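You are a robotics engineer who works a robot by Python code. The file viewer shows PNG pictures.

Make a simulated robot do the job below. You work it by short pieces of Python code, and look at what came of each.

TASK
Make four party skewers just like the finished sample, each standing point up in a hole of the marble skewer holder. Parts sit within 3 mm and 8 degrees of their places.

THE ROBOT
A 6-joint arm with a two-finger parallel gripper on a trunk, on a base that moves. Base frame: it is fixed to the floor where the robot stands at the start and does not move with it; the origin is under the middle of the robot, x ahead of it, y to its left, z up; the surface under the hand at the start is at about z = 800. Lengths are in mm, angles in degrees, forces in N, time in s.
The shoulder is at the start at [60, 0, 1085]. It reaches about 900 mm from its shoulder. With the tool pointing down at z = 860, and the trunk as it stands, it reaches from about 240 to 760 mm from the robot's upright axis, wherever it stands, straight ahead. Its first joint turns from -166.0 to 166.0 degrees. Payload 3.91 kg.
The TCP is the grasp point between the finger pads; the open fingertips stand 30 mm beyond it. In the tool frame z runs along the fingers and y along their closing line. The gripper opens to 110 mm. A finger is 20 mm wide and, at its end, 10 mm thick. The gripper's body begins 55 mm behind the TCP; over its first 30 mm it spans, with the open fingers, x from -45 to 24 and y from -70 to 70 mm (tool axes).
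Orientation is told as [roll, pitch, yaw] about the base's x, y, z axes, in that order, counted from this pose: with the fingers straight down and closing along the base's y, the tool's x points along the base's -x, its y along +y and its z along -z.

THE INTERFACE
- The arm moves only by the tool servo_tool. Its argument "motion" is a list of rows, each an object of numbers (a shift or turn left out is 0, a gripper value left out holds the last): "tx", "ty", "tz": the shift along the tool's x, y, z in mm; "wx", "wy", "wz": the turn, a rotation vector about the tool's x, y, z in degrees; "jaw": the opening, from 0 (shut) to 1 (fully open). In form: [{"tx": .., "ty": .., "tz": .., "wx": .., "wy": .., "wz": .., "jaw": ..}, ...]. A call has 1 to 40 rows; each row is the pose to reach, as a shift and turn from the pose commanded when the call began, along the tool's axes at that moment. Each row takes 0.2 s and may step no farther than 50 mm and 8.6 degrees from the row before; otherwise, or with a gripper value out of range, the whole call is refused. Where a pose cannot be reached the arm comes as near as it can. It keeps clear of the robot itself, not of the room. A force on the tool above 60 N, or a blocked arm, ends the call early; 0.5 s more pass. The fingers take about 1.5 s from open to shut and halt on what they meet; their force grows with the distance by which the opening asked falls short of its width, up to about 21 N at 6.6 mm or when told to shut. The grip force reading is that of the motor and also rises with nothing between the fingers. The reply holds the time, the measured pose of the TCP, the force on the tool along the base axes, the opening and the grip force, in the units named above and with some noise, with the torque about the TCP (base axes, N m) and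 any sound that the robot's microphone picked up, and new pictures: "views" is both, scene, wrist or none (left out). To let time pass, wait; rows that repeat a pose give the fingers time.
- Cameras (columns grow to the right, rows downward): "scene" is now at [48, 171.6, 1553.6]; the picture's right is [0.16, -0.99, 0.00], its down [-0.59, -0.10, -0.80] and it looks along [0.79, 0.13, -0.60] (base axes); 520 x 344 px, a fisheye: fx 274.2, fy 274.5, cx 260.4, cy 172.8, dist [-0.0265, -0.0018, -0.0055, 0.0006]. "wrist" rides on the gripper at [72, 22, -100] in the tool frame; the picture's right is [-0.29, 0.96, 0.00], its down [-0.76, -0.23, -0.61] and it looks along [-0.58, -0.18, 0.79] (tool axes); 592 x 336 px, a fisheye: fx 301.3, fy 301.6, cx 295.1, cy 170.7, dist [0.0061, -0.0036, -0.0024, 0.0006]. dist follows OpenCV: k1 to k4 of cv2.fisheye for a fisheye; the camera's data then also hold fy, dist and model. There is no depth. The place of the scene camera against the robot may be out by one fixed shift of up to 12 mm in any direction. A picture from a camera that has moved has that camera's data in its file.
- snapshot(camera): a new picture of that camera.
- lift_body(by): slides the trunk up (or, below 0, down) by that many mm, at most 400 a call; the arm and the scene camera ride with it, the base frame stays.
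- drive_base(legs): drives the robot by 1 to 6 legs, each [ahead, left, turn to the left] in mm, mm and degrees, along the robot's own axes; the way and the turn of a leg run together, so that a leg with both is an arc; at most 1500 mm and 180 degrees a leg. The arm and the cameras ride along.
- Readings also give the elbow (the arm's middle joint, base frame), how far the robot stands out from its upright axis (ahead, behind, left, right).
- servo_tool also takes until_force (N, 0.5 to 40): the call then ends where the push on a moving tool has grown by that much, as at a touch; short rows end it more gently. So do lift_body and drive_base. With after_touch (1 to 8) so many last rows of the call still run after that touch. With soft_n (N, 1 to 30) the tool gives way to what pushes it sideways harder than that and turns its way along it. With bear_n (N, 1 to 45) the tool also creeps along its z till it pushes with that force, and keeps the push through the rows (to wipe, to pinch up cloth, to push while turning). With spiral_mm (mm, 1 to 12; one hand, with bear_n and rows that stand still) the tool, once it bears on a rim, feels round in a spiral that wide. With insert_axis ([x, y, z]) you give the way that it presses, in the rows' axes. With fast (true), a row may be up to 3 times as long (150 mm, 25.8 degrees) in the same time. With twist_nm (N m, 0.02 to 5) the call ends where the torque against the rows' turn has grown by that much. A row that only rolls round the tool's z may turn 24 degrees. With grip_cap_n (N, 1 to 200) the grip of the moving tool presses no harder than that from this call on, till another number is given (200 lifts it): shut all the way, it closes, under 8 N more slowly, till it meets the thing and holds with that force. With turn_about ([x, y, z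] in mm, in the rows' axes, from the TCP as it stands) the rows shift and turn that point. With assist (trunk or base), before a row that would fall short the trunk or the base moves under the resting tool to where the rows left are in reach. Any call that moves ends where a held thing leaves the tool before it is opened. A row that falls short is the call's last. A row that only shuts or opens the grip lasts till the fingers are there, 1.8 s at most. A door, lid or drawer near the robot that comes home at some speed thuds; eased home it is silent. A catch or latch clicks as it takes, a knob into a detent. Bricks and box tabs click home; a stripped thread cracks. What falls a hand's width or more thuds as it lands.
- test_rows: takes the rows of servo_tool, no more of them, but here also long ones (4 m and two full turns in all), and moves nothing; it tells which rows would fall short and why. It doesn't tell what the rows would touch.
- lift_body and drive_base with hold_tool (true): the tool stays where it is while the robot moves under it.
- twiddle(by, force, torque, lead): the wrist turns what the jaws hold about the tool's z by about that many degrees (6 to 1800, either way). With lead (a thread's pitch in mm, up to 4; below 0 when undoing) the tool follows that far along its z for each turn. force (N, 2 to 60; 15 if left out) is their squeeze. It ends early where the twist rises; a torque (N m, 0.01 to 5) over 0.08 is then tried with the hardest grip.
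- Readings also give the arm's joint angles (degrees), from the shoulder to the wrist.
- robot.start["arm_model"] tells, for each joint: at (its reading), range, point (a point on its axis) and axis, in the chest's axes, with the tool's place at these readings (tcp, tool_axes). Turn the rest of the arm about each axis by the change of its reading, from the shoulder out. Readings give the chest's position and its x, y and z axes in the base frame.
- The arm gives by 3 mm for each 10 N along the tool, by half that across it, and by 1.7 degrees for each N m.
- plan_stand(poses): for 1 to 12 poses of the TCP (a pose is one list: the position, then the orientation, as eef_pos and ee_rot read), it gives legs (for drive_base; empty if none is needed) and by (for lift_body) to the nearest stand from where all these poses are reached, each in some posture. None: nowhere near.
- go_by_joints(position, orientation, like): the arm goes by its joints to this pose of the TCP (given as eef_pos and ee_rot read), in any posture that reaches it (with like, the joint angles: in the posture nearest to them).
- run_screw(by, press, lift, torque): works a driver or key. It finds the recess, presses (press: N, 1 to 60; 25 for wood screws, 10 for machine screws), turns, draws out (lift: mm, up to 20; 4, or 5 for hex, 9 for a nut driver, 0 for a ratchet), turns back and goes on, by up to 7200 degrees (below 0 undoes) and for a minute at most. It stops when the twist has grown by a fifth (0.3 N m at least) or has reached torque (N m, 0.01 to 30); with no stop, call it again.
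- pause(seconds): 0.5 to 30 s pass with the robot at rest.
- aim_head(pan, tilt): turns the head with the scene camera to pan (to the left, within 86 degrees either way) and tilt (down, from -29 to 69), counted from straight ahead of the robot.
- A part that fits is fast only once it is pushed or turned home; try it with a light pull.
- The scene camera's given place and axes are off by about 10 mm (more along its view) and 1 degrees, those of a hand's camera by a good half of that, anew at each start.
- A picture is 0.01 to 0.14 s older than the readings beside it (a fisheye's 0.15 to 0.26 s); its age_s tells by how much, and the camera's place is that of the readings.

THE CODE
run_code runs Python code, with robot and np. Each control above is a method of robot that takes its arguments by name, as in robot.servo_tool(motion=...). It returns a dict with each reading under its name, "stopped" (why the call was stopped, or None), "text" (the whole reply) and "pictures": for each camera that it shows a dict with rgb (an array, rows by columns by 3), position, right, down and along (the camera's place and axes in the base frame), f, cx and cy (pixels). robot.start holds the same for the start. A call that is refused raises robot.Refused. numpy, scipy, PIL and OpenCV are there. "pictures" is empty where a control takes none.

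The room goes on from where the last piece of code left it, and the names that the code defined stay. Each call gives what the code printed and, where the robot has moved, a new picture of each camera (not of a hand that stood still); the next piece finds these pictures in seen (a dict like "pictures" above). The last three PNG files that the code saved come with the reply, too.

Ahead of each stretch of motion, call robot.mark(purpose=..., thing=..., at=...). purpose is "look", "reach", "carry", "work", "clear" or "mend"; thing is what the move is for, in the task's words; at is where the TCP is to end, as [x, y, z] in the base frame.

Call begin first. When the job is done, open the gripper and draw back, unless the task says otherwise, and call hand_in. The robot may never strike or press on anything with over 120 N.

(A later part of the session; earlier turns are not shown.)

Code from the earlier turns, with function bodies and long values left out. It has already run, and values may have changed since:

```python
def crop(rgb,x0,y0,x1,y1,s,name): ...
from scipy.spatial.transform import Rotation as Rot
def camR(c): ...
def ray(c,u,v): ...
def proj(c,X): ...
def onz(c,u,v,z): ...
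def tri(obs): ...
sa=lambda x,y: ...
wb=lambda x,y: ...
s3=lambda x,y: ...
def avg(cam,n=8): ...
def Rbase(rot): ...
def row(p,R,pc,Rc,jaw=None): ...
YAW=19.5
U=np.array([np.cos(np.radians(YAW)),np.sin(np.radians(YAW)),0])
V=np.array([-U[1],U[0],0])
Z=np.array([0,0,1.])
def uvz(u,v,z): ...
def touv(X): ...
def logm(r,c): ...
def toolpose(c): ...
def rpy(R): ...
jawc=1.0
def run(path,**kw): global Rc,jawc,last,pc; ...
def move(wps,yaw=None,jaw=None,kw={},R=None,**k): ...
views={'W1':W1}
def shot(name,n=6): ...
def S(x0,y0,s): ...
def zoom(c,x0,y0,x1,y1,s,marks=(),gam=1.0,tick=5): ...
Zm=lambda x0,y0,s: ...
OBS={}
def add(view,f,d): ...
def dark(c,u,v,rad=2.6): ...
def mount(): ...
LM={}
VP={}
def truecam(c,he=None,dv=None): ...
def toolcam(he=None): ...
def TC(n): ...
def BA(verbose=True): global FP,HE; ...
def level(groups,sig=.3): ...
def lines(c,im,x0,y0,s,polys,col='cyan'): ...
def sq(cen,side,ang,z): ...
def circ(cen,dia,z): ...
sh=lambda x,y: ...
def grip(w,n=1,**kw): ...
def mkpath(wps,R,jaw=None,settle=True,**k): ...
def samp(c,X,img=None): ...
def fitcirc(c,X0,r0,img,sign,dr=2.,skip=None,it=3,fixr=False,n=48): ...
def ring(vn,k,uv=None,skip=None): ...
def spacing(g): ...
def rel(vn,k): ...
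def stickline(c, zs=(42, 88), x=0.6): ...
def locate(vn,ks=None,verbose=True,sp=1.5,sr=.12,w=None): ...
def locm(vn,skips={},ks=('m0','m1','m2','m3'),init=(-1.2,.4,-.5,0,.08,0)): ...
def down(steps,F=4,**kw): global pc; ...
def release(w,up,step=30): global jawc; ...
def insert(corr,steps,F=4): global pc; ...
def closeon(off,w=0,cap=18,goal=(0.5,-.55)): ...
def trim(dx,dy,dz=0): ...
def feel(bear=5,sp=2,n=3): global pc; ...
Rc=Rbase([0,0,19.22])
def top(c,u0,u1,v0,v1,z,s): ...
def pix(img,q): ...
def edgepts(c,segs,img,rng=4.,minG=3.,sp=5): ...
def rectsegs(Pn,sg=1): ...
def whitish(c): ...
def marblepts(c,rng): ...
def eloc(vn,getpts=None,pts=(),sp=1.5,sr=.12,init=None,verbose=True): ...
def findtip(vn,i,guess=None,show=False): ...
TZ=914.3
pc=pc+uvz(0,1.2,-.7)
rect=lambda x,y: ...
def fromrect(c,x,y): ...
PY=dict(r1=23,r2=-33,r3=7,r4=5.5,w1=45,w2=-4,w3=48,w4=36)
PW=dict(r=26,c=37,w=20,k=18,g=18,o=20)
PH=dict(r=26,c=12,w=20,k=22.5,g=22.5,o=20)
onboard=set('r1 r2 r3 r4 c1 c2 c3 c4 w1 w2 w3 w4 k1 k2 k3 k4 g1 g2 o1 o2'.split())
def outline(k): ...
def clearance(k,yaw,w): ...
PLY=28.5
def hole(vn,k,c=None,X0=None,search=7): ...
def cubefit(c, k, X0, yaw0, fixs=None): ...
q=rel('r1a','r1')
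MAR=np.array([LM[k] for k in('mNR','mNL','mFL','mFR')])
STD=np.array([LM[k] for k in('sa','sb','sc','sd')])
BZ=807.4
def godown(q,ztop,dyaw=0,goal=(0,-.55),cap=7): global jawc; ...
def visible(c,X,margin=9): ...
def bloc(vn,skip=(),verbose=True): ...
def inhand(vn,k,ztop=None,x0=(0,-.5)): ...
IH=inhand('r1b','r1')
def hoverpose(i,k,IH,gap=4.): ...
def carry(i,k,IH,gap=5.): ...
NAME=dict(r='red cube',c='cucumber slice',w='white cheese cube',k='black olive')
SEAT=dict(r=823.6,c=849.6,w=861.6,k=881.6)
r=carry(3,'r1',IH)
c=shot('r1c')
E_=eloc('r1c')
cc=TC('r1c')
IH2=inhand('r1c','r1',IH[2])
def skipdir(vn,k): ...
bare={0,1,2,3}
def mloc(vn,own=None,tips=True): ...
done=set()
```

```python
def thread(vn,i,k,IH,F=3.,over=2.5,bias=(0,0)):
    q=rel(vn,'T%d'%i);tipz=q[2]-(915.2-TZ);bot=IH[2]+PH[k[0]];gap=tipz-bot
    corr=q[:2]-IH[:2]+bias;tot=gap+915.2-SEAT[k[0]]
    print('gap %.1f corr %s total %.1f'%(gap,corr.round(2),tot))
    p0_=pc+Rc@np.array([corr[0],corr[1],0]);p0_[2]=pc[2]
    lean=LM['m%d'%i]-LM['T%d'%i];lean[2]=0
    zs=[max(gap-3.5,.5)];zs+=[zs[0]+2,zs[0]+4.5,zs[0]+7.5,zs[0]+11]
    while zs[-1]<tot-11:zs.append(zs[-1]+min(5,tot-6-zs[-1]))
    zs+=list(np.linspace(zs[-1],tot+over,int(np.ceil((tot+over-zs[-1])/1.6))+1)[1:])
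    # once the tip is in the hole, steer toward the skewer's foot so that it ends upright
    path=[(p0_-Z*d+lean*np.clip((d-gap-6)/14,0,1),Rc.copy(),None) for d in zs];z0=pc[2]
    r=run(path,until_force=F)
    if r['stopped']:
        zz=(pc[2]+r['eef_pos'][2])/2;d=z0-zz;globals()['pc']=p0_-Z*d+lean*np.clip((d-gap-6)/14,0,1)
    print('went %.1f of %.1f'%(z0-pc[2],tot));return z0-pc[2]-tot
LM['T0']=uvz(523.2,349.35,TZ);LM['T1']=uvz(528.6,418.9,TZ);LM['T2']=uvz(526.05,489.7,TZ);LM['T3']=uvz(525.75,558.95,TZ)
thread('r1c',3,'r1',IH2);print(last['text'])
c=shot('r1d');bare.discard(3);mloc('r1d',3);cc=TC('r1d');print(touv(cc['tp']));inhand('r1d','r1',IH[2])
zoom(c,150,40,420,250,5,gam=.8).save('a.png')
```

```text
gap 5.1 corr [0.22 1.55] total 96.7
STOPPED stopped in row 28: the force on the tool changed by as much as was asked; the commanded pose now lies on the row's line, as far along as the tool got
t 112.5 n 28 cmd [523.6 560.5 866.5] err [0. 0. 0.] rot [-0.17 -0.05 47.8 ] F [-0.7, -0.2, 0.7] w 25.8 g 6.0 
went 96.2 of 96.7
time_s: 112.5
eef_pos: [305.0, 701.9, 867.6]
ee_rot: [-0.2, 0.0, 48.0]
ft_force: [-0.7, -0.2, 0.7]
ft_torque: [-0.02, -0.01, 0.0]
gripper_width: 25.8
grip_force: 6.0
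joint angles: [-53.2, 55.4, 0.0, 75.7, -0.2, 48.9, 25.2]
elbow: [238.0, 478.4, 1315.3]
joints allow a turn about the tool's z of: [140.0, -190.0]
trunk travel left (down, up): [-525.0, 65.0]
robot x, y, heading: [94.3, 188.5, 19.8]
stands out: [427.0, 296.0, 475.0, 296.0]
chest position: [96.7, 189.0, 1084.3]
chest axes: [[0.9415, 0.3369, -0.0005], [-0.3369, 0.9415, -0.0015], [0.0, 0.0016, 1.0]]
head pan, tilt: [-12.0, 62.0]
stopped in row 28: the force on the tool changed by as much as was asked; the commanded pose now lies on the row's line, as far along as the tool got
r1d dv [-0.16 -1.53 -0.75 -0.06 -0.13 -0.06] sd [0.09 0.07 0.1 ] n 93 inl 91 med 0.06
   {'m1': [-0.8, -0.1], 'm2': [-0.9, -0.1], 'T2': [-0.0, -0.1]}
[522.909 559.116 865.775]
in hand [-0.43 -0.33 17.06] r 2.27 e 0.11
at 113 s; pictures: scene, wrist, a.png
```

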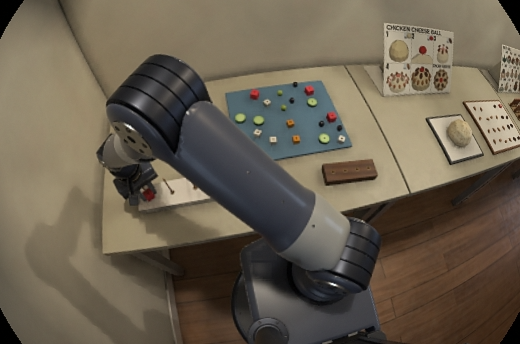

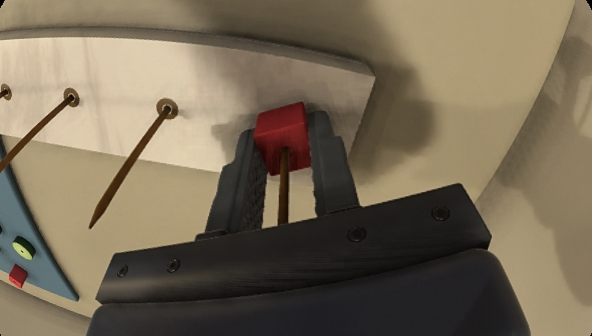

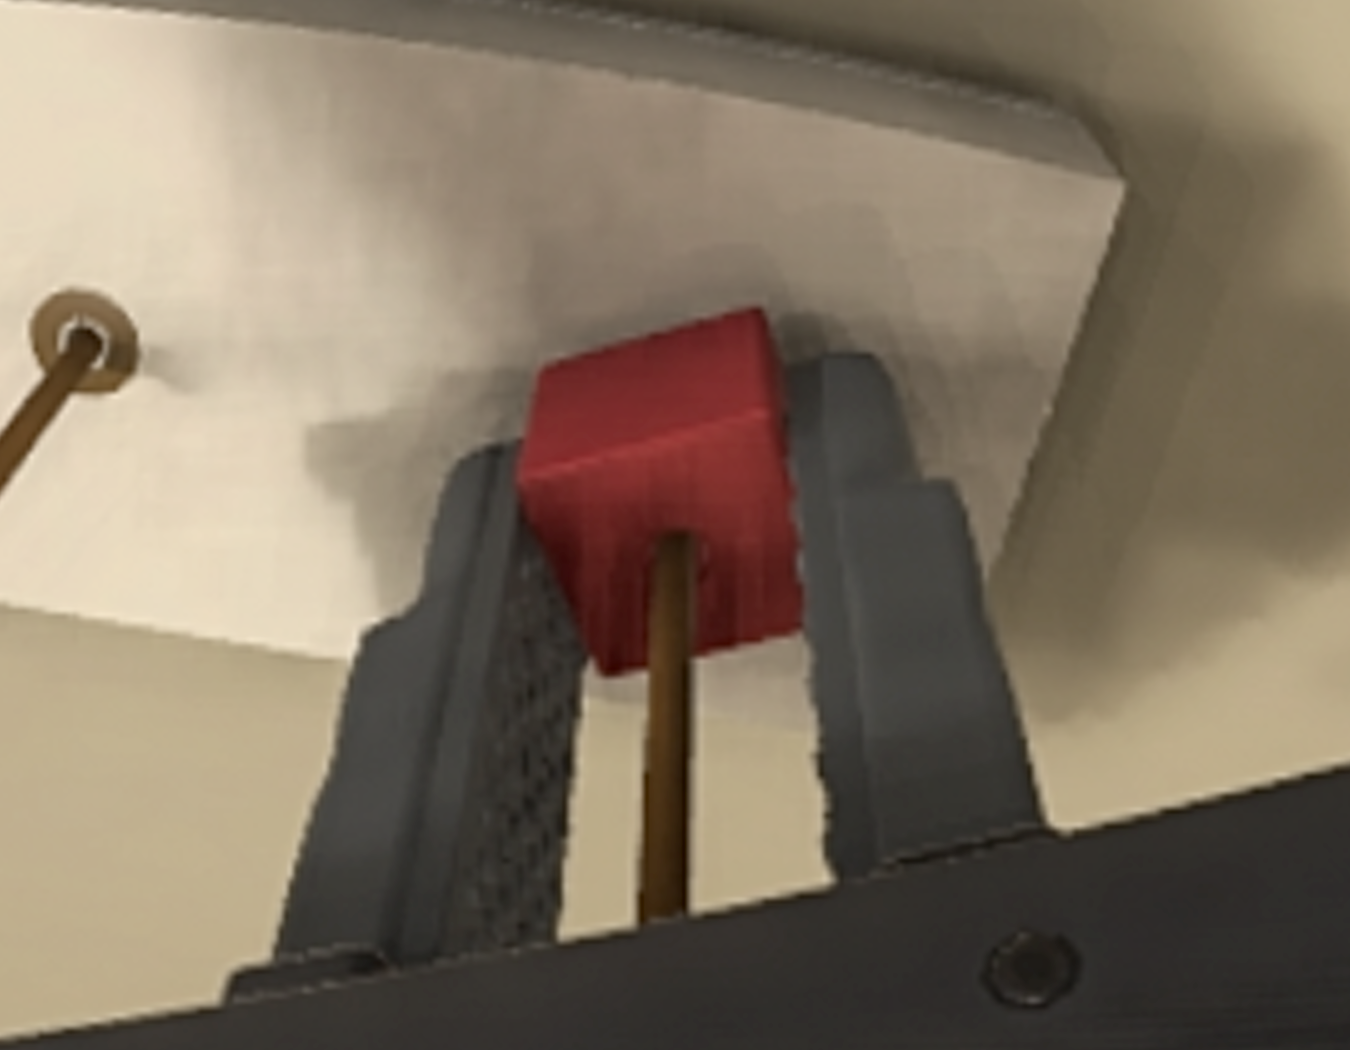

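```python
def letgo(i,k,name):
    w=PW[k[0]]+12;up=958-pc[2]
    robot.mark(purpose='clear',thing=NAME[k[0]],at=[float(x) for x in pc+Z*up])
    r=run(release(w,up,step=36))
    c=shot(name);mloc(name,i);cc=TC(name)
    q,sc=findtip(name,i);T=onz(cc,*q,TZ);print('tip',i,touv(T).round(2),'lean',touv(T-LM['m%d'%i])[:2].round(1),'sc',round(sc,3))
    if sc<.08:LM['T%d'%i]=T
    zoom(c,190,20,400,190,6,marks=[(*q,'red')]).save('a.png')
GZ=dict(r=13,c=2.5,w=6,k=3.5)   # fingertips over the board at the grasp
def reach(k,yaw,name,stop=5.):
    g=touv(LM[k]);z=BZ+30+GZ[k[0]];tgt=uvz(g[0],g[1]+.7,z+stop)
    robot.mark(purpose='reach',thing=NAME[k[0]],at=[float(x) for x in uvz(g[0],g[1],z)])
    over=tgt+Z*62;d=(over-pc)[:2];d/=np.linalg.norm(d);first=pc+np.r_[d*70,0]
    r=move([first,over,tgt],yaw=yaw,jaw=PW[k[0]]+17,rad=30,step=44,jspan=(0,.6),rspan=(0,.7))
    c=shot(name);bloc(name,skip=[k]);cc=TC(name);yw=None
    if k[0]!='k':
        X,r_,e=hole(name,k);print('hole',touv(X-LM[k]).round(2),round(r_,2),round(e,2))
        if k[0] in'rw':
            X2,yw,s_,n=cubefit(cc,k,X,yaw);print('cube',touv(X2-X).round(2),round(yw,1),round(s_,2),n)
        LM[k]=X
    q=rel(name,k);print('in tool',q.round(2))
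    zoom(c,100,0,500,260,3.5,marks=[proj(cc,LM[k]) for k in onboard],gam=.8).save('b.png')
    return q,(0 if yw is None else yw+YAW-rpy(cc['tR'])[2])
letgo(3,'r1','r1e')
q,dy=reach('c3',PLY,'c3a')
```

```text
t 114.3 n 6 cmd [522.8 559.7 958. ] err [ 0.06  1.08 -0.26] rot [-0.28 -0.02 47.77] F [0.4, -0.1, 0.5] w 37.8 g 0.0 
r1e dv [ 0.02 -0.7   0.24 -0.07  0.07 -0.02] sd [0.17 0.13 0.18] n 147 inl 146 med 0.09
   {'m0': [-0.2, -0.1], 'm1': [-0.3, -0.0], 'T1': [-0.1, -0.1], 'm2': [-0.4, -0.2], 'T2': [0.0, 0.0]}
tip 3 [521.69 558.56 914.3 ] lean [-3.3 -0.2] sc 0.026
t 117.5 n 15 cmd [758.2 248.9 844.9] err [ 0.97  0.44 -1.09] rot [-0.05 -0.15 47.85] F [0.4, -1.1, 0.6] w 53.9 g 0.0 
c3a dv [ 0.8  -1.88  0.27 -0.09 -0.03 -0.  ] res px 0.42 5
['c2', 'g1', 'g2', 'o2', 'w4'] hole [ 0.06 -0.04  0.  ] 2.55 0.05
in tool [ 0.55  1.31 24.62]
at 118 s; pictures: scene, wrist, a.png, b.png
```

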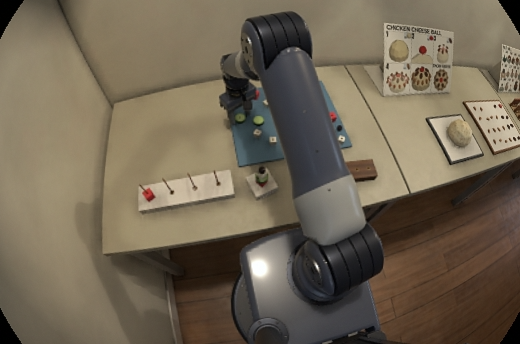

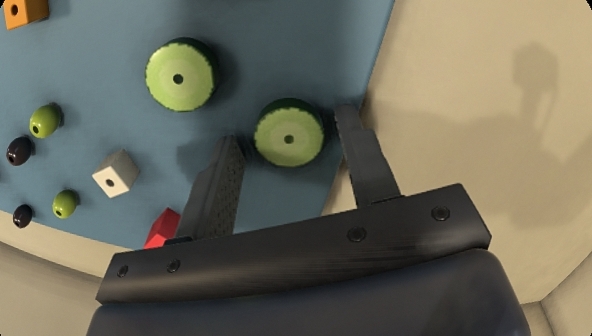

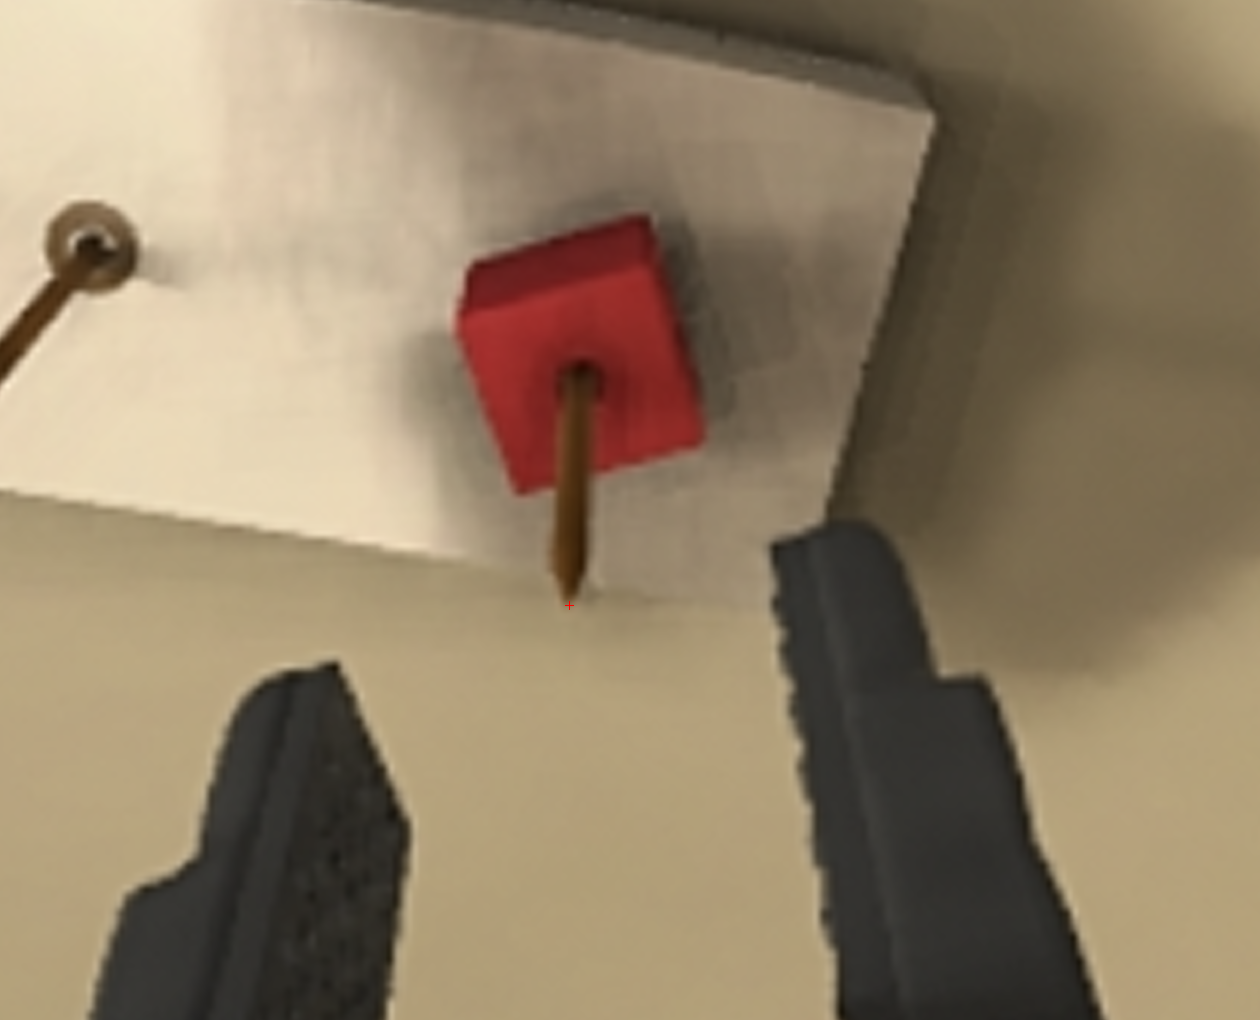

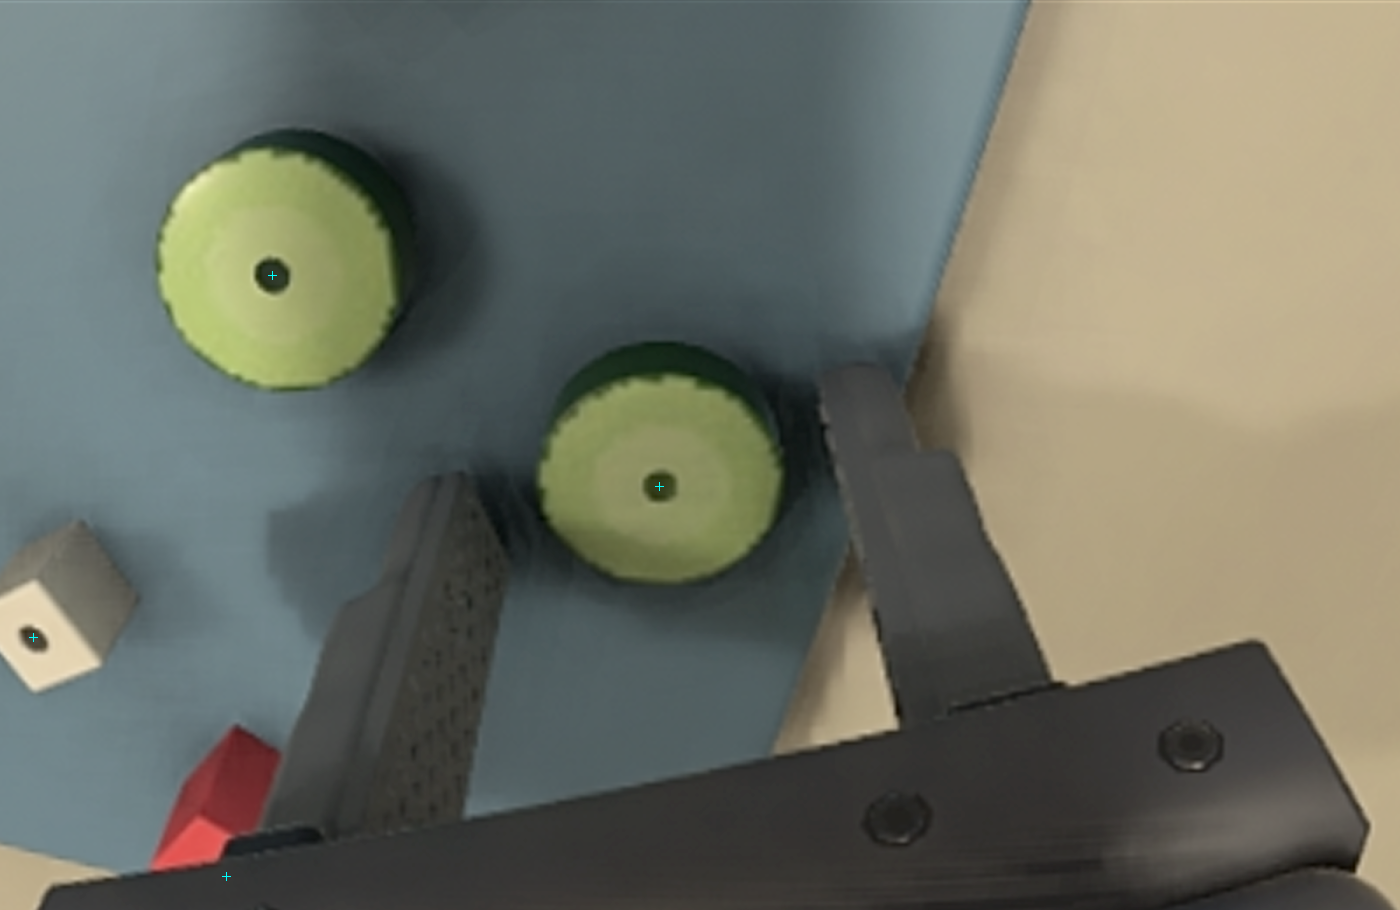

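```python
def take(k,q,dy,name,cap=7):
    ztop=30+GZ[k[0]]-PH[k[0]]
    r=godown(q,ztop,float(np.clip(dy,-8,8)),cap=cap)
    c=shot(name);bloc(name,skip=[k]);IH=inhand(name,k)
    zoom(c,190,60,400,230,5,gam=.8).save('b.png');return IH
def hover(i,k,IH,name):
    carry(i,k,IH);c=shot(name);mloc(name,i);cc=TC(name);IH2=inhand(name,k,IH[2],IH[:2]);q=rel(name,'T%d'%i);print('tip in tool',q.round(2))
    zoom(c,0,0,592,260,2.5,marks=[(*proj(cc,LM[k]),'red') for k in('T0','T1','T2','T3','m0','m1','m2','m3')]).save('a.png');return IH2
IH=take('c3',q,0,'c3b')
if 33<last['gripper_width']<39: IH2=hover(3,'c3',IH,'c3c')
```

```text
t 119.7 n 3 cmd [756.8 250.3 840.8] err [ 1.9   0.93 -0.11] rot [-0.04 -0.04 47.98] F [-2.2, 0.1, 5.5] w 34.1 g 6.3 
c3b dv [-1.34 -1.51  0.53 -0.06 -0.02 -0.12] res px 0.42 4
['c2', 'g1', 'g2', 'w4'] in hand [-0.01 -0.58 21.74] r 2.63 e 0.06
t 123.1 n 15 cmd [521.4 559.1 953.9] err [-0.95  1.88 -1.66] rot [ 0.04  0.08 47.89] F [0.0, -0.3, -0.2] w 34.1 g 5.9 
c3c dv [ 1.6  -1.4   1.03 -0.18  0.03  0.01] sd [0.27 0.16 0.2 ] n 139 inl 139 med 0.09
   {'m0': [-0.1, -0.1], 'm1': [-0.3, -0.2], 'T1': [-0.1, 0.2], 'm2': [-0.3, -0.0], 'T2': [0.1, -0.3]}
in hand [-0.   -0.55 21.74] r 2.61 e 0.06
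tip in tool [-0.08 -0.52 39.01]
at 123 s; pictures: scene, wrist, b.png, a.png
```

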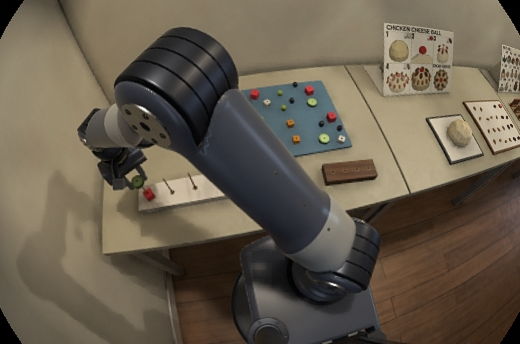

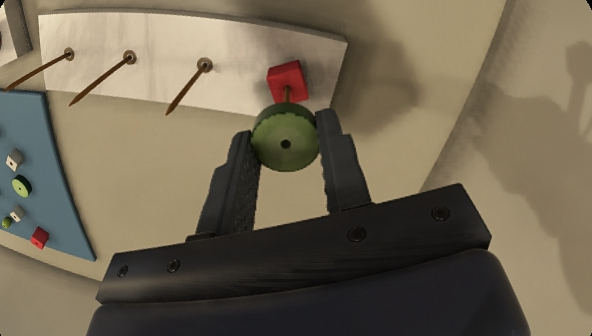

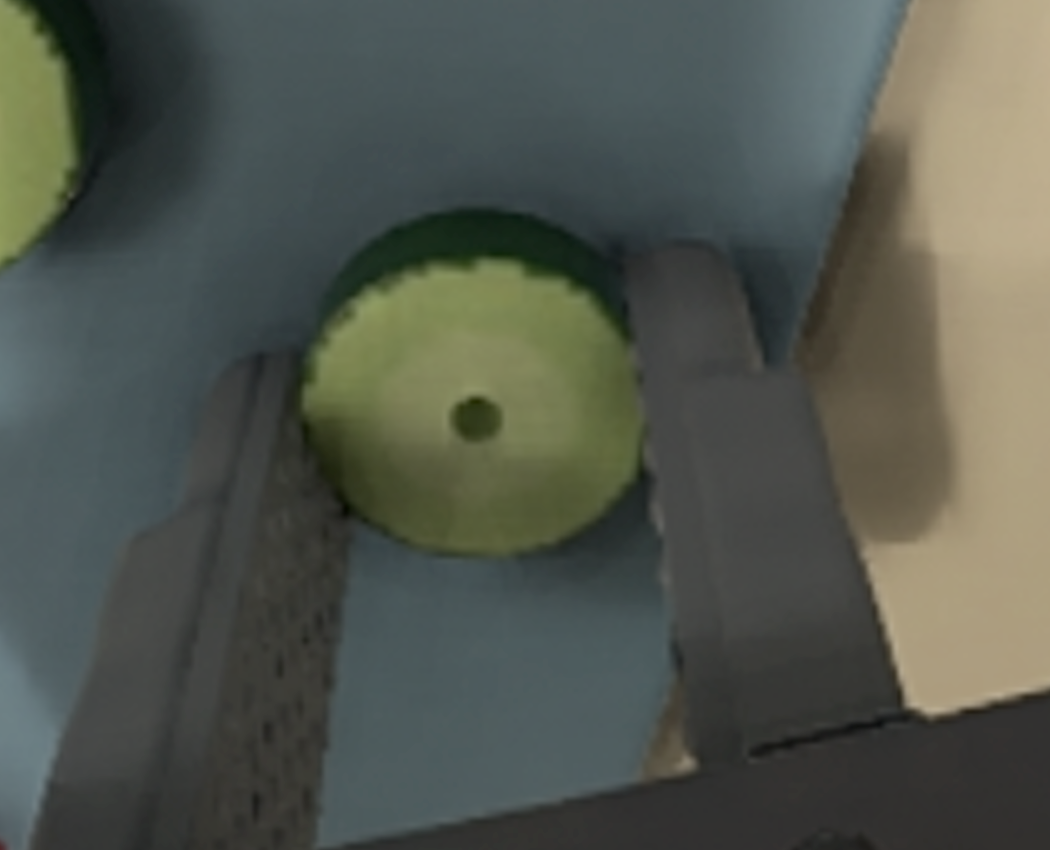

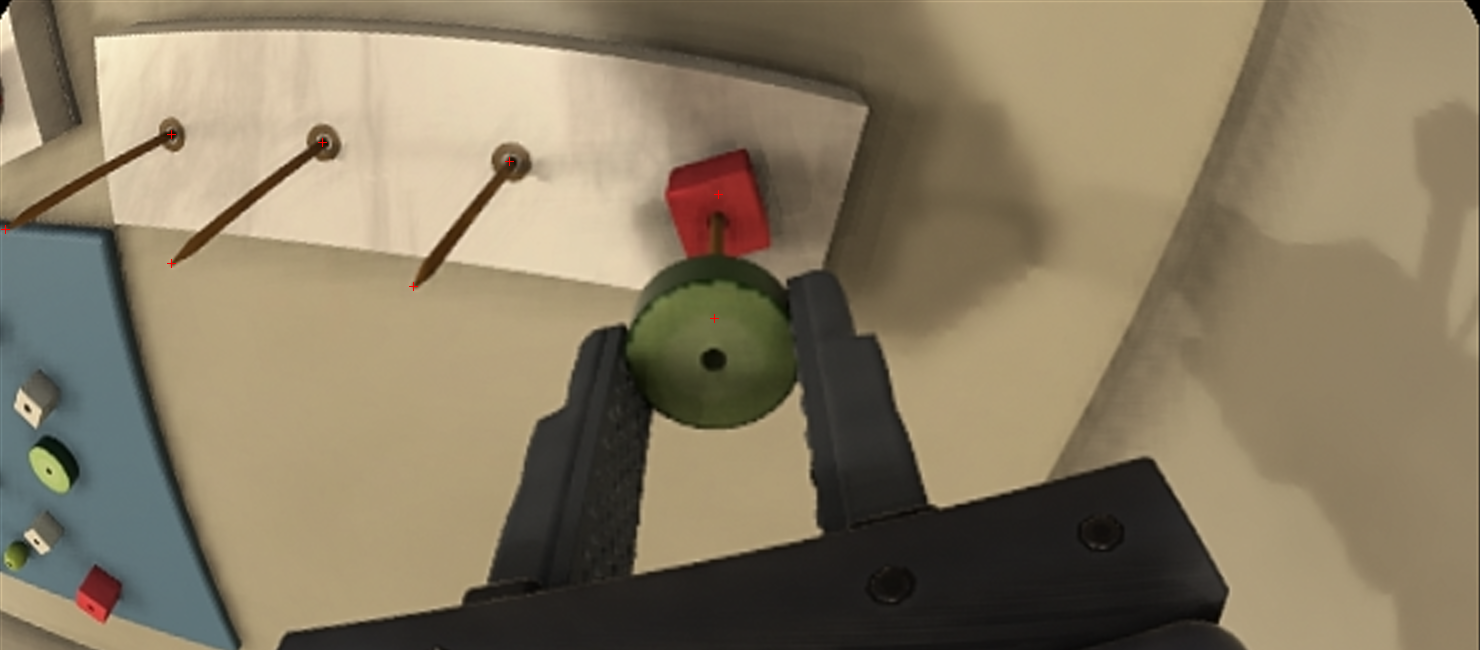

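```python
PW['c']=36
def put(vn,i,k,IH,name,**kw):
    e=thread(vn,i,k,IH,**kw);bare.discard(i)
    c=shot(name);mloc(name,i);cc=TC(name);X=cc['tp']+cc['tR']@np.array([IH[0],IH[1],IH[2]+PH[k[0]]])
    print('piece foot off axis',touv(X-LM['m%d'%i])[:2].round(1),'z over seat %.1f'%(X[2]-SEAT[k[0]]))
    zoom(c,150,40,420,250,4,gam=.8).save('c.png');return e
e=put('c3c',3,'c3',IH2,'c3d')
```

```text
gap 4.4 corr [-0.07  0.03] total 70.0
STOPPED stopped in row 22: the force on the tool changed by as much as was asked; the commanded pose now lies on the row's line, as far along as the tool got
t 128.1 n 22 cmd [526.5 559.3 882.9] err [0. 0. 0.] rot [-0.07  0.13 47.95] F [-0.7, 1.2, -1.2] w 34.1 g 6.4 
went 70.7 of 70.0
c3d dv [-0.84 -1.28 -0.04 -0.07 -0.01 -0.08] sd [0.11 0.08 0.12] n 98 inl 97 med 0.07
   {'m0': [-0.2, -0.1], 'm1': [-0.4, -0.1], 'm2': [-0.6, -0.2], 'T2': [0.0, -0.1]}
piece foot off axis [ 0.5 -1. ] z over seat -0.5
at 128 s; pictures: scene, wrist, c.png
```

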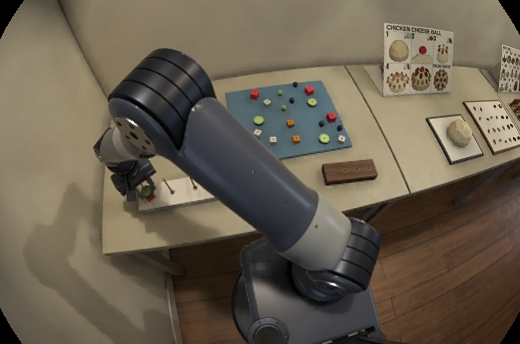

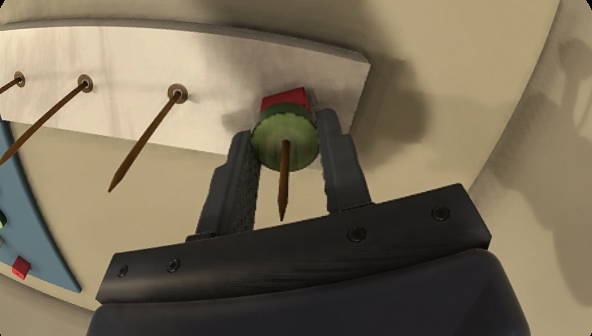

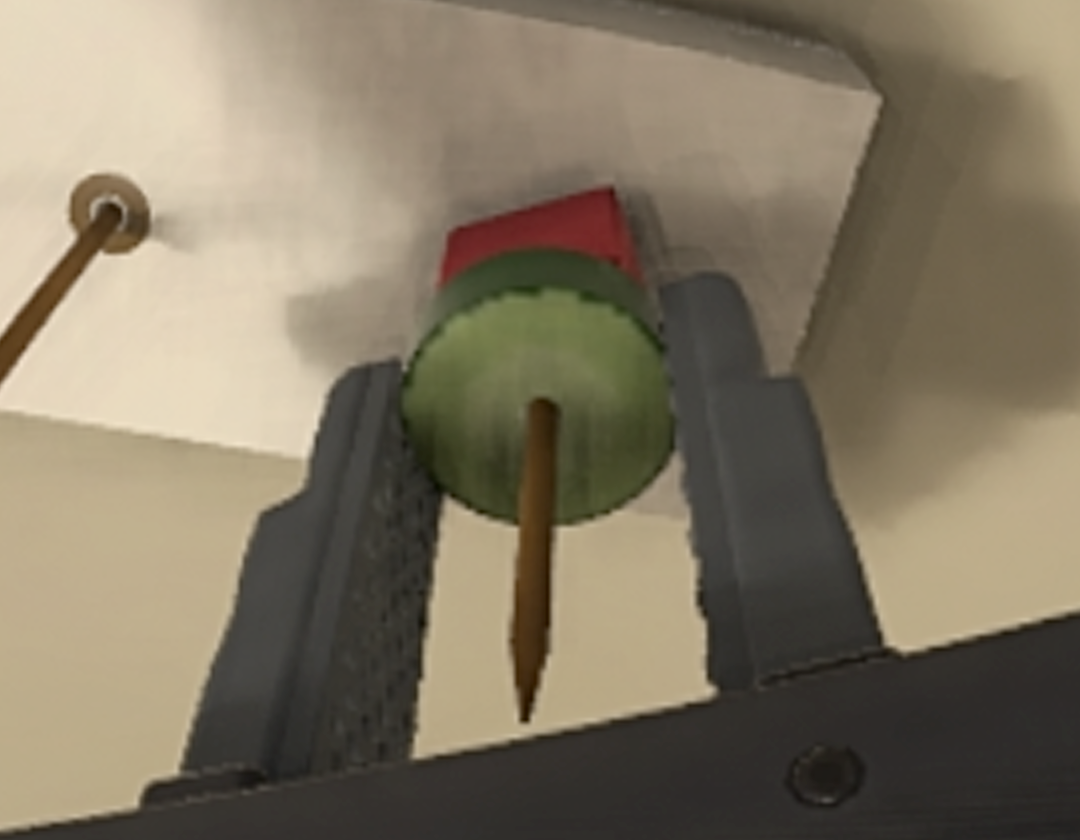

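```python
letgo(3,'c3','c3e')
q,dy=reach('w4',33,'w4a');print(dy)
```

```text
t 129.7 n 5 cmd [524.7 559.3 958. ] err [0.81 0.17 1.33] rot [-0.09  0.16 48.05] F [-0.2, -0.9, -0.3] w 48.0 g 0.0 
c3e dv [-0.15 -1.2  -0.35  0.06  0.06 -0.15] sd [0.16 0.12 0.17] n 148 inl 148 med 0.08
   {'m0': [-0.3, -0.1], 'm1': [-0.3, -0.1], 'T1': [-0.0, -0.1], 'm2': [-0.3, -0.0], 'T2': [-0.0, -0.0]}
tip 3 [525.07 556.62 914.3 ] lean [ 0.1 -2.1] sc 0.018
t 133.7 n 18 cmd [802.7 146.8 848.4] err [0.91 0.12 1.89] rot [-0.01 -0.07 52.46] F [-0.2, 0.0, -0.5] w 36.6 g 0.1 
w4a dv [-0.45 -1.73 -2.09 -0.26 -0.48 -0.14] res px 0.94 5
['c2', 'c4', 'g1', 'g2', 'r3'] hole [-0.09  0.15  0.  ] 3.02 0.06
cube [ 0.01 -0.08  0.  ] 32.9 19.54 36
in tool [-0.37  0.89 20.98]
0.04518601545830592
at 134 s; pictures: scene, wrist, a.png, b.png
```

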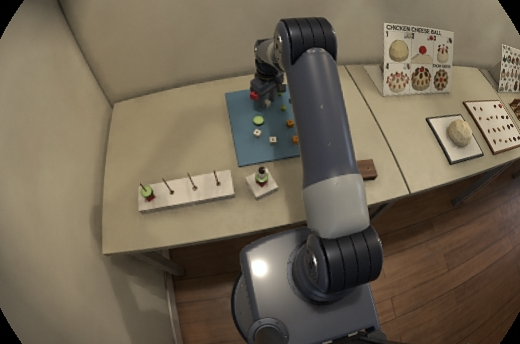

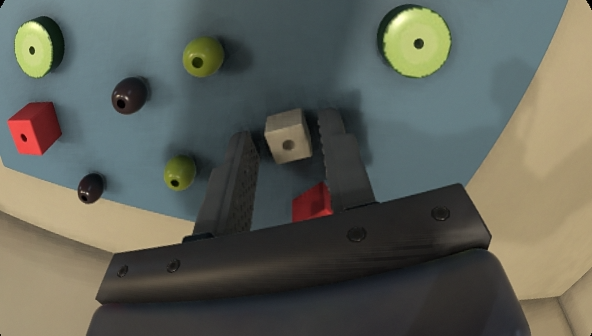

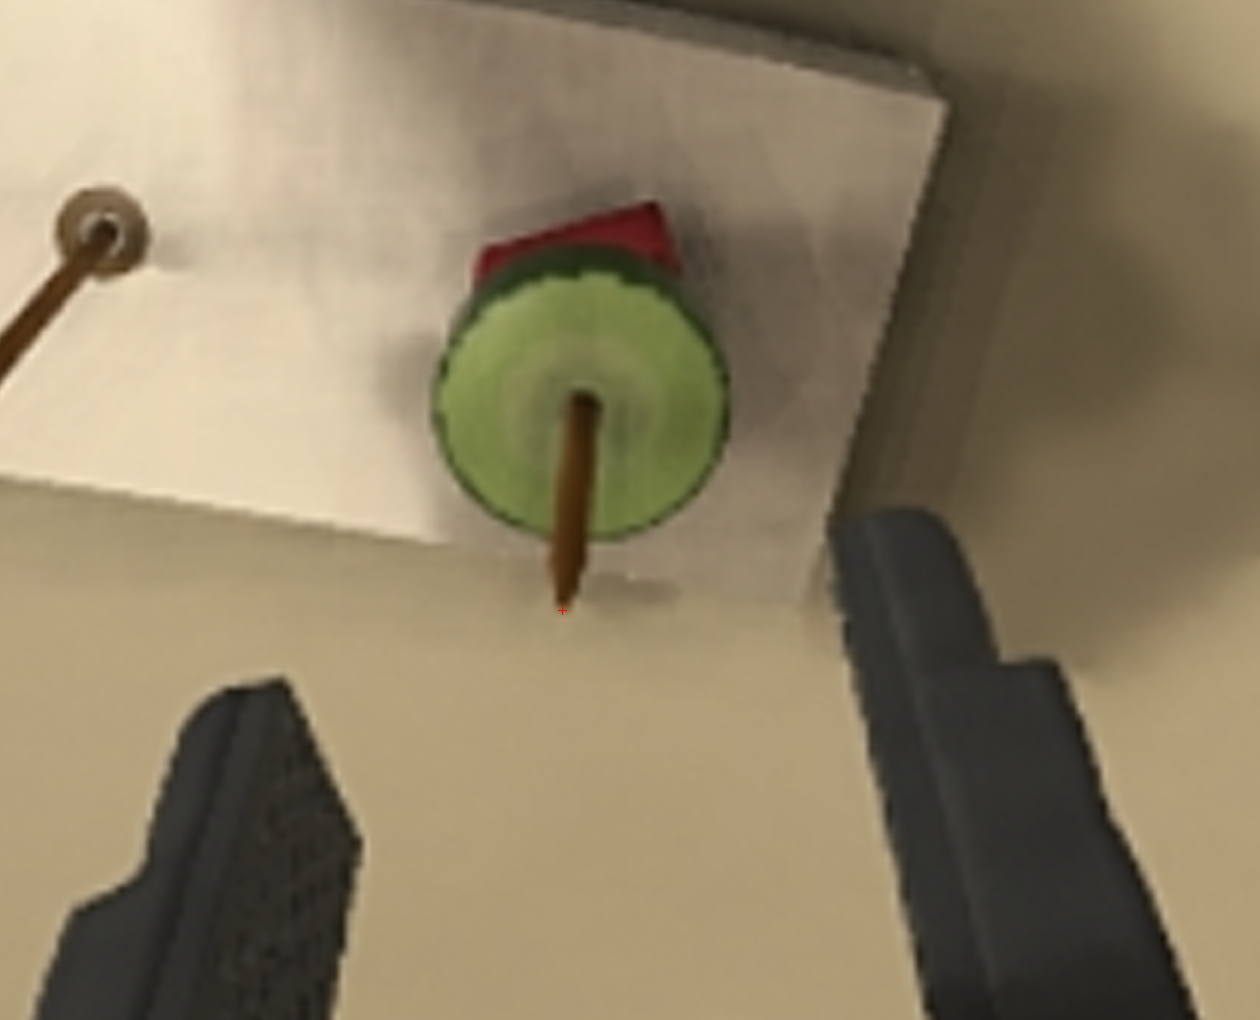

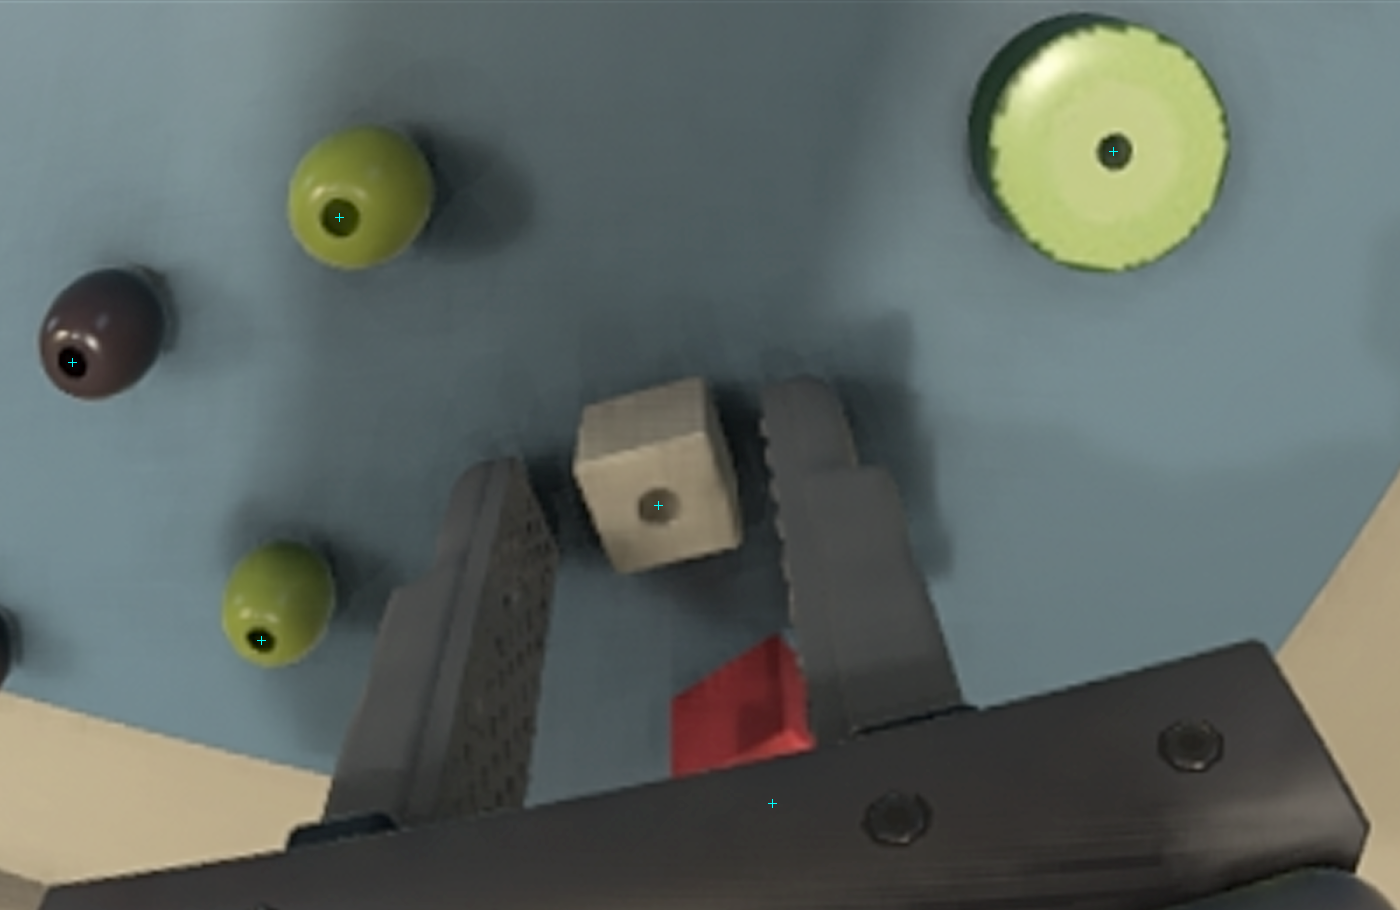

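```python
locate('w4a',['c2','c4','g1','g2'],sp=1.3,sr=.1);cc=TC('w4a')
LM['r3']=onz(cc,*OBS[('w4a','r3')],833.4);X2,yw,s_,n=cubefit(cc,'r3',LM['r3'],7);print(touv(LM['r3']),yw,s_,n);PY['r3']=yw
LM['w4']=hole('w4a','w4')[0];q=rel('w4a','w4');print(q)
IH=take('w4',q,0,'w4b')
if 17<last['gripper_width']<22: IH2=hover(3,'w4',IH,'w4c')
```

```text
w4a dv [-0.33 -1.77 -2.15 -0.21 -0.27 -0.09] res px 0.37 4
[835.783 -19.4   833.4  ] 10.998556773314599 25.681842673285498 36
[-0.335  0.898 20.915]
t 135.6 n 3 cmd [802.2 148.2 843.5] err [1.14 0.02 0.26] rot [ 0.03  0.36 52.44] F [0.5, 0.7, 0.8] w 19.6 g 5.9 
w4b dv [-0.84 -0.22 -0.09 -0.12 -0.27 -0.07] res px 0.36 5
['c2', 'c4', 'g1', 'g2', 'r3'] in hand [ 0.34 -0.4  16.45] r 3.16 e 0.1
t 139.4 n 18 cmd [525.2 557.1 956.6] err [-0.37 -0.25 -0.72] rot [-0.09 -0.07 48.31] F [-0.3, -0.9, -0.7] w 19.6 g 6.4 
w4c dv [ 0.01 -0.66  2.57 -0.21  0.08 -0.12] sd [0.17 0.13 0.17] n 148 inl 148 med 0.07
   {'m0': [-0.2, -0.1], 'm1': [-0.3, -0.1], 'T1': [0.1, -0.1], 'm2': [-0.4, -0.1], 'T2': [-0.0, 0.1]}
in hand [ 0.47 -0.29 16.45] r 2.95 e 0.08
tip in tool [-0.7   0.22 44.19]
at 139 s; pictures: scene, wrist, b.png, a.png
```

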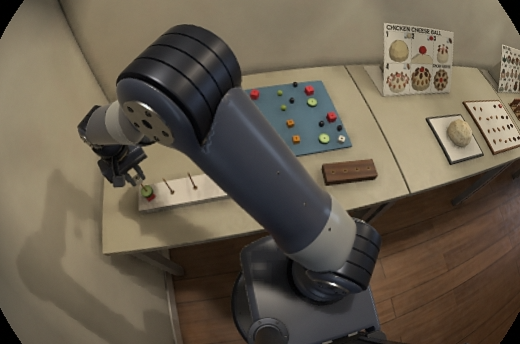

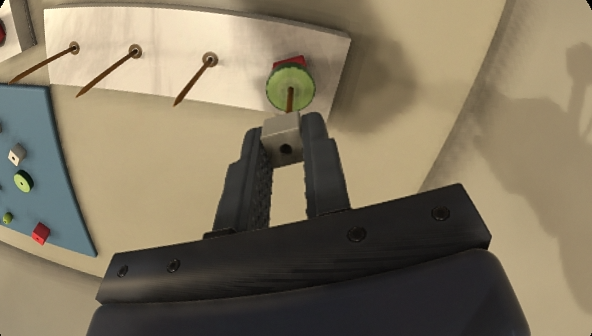

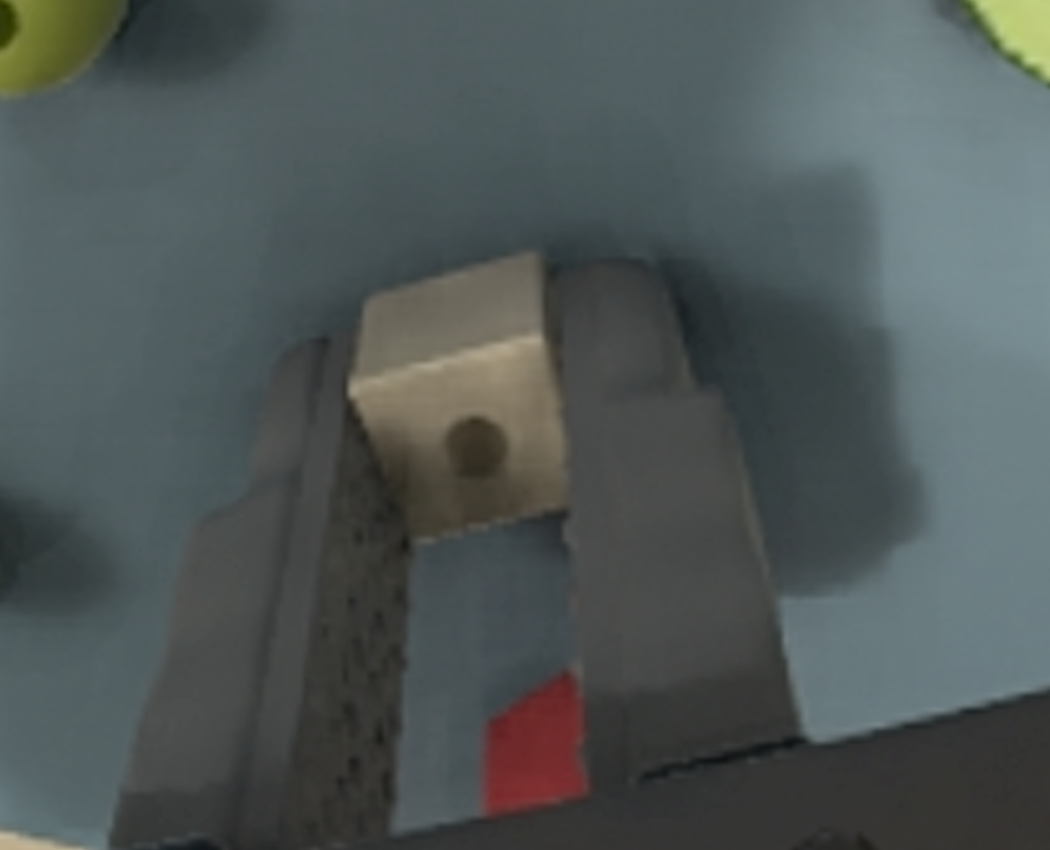

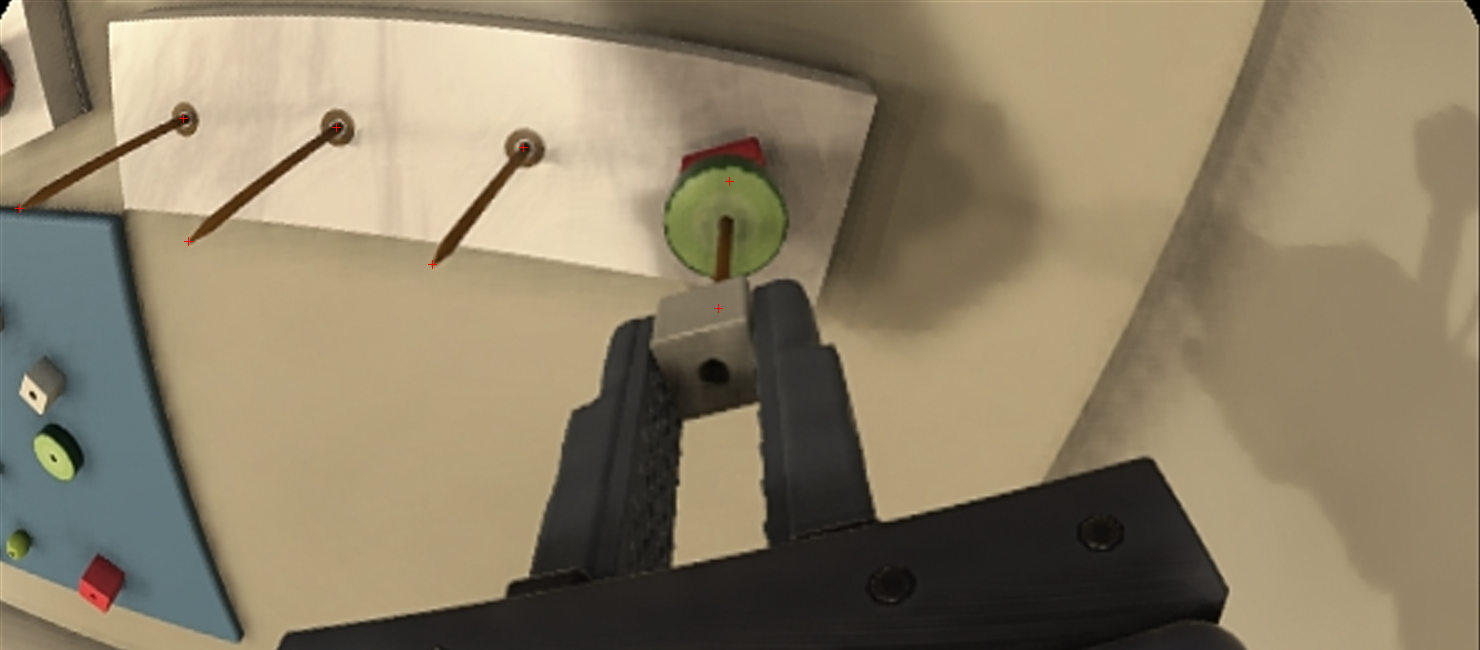

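```python
e=put('w4c',3,'w4',IH2,'w4d')
if abs(e)<3.2:
    letgo(3,'w4','w4e')
    q,dy=reach('k3',PLY,'k3a',stop=6)
```

```text
gap 6.8 corr [-1.17  0.51] total 60.4
STOPPED stopped in row 18: the force on the tool changed by as much as was asked; the commanded pose now lies on the row's line, as far along as the tool got
t 143.5 n 19 cmd [526.2 561.7 897.9] err [0. 0. 0.] rot [ 0.03 -0.08 48.29] F [-0.1, -0.5, -0.3] w 19.6 g 6.2 
went 57.8 of 60.4
w4d dv [ 0.92 -2.51  0.23 -0.13  0.09 -0.1 ] sd [0.11 0.08 0.12] n 111 inl 111 med 0.07
   {'m0': [-0.3, -0.1], 'm1': [-0.4, -0.1], 'm2': [-0.3, -0.2], 'T2': [0.0, -0.0]}
piece foot off axis [ 0.9 -0.2] z over seat 0.1
t 144.9 n 4 cmd [525.8 560.3 958. ] err [ 0.41  1.16 -0.88] rot [-0.03 -0.   48.31] F [-0.9, 0.0, 0.2] w 31.3 g 0.0 
w4e dv [ 0.55 -2.12 -0.41 -0.01 -0.   -0.1 ] sd [0.16 0.12 0.17] n 145 inl 144 med 0.09
   {'m0': [-0.1, -0.1], 'm1': [-0.3, -0.1], 'T1': [-0.1, -0.0], 'm2': [-0.4, 0.0], 'T2': [0.0, -0.1]}
tip 3 [526.5  558.84 914.3 ] lean [1.5 0.1] sc 0.017
t 149.7 n 20 cmd [799.6  58.8 846.9] err [ 0.89  0.04 -0.74] rot [ 0.21 -0.03 47.96] F [0.3, -0.7, 0.1] w 35.1 g 0.0 
k3a dv [-1.37 -0.41 -0.38 -0.33 -0.07 -0.16] res px 1.15 4
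['c2', 'c4', 'g2', 'r3'] in tool [-0.14 -0.95 15.87]
at 150 s; pictures: scene, wrist, c.png, a.png, b.png
```

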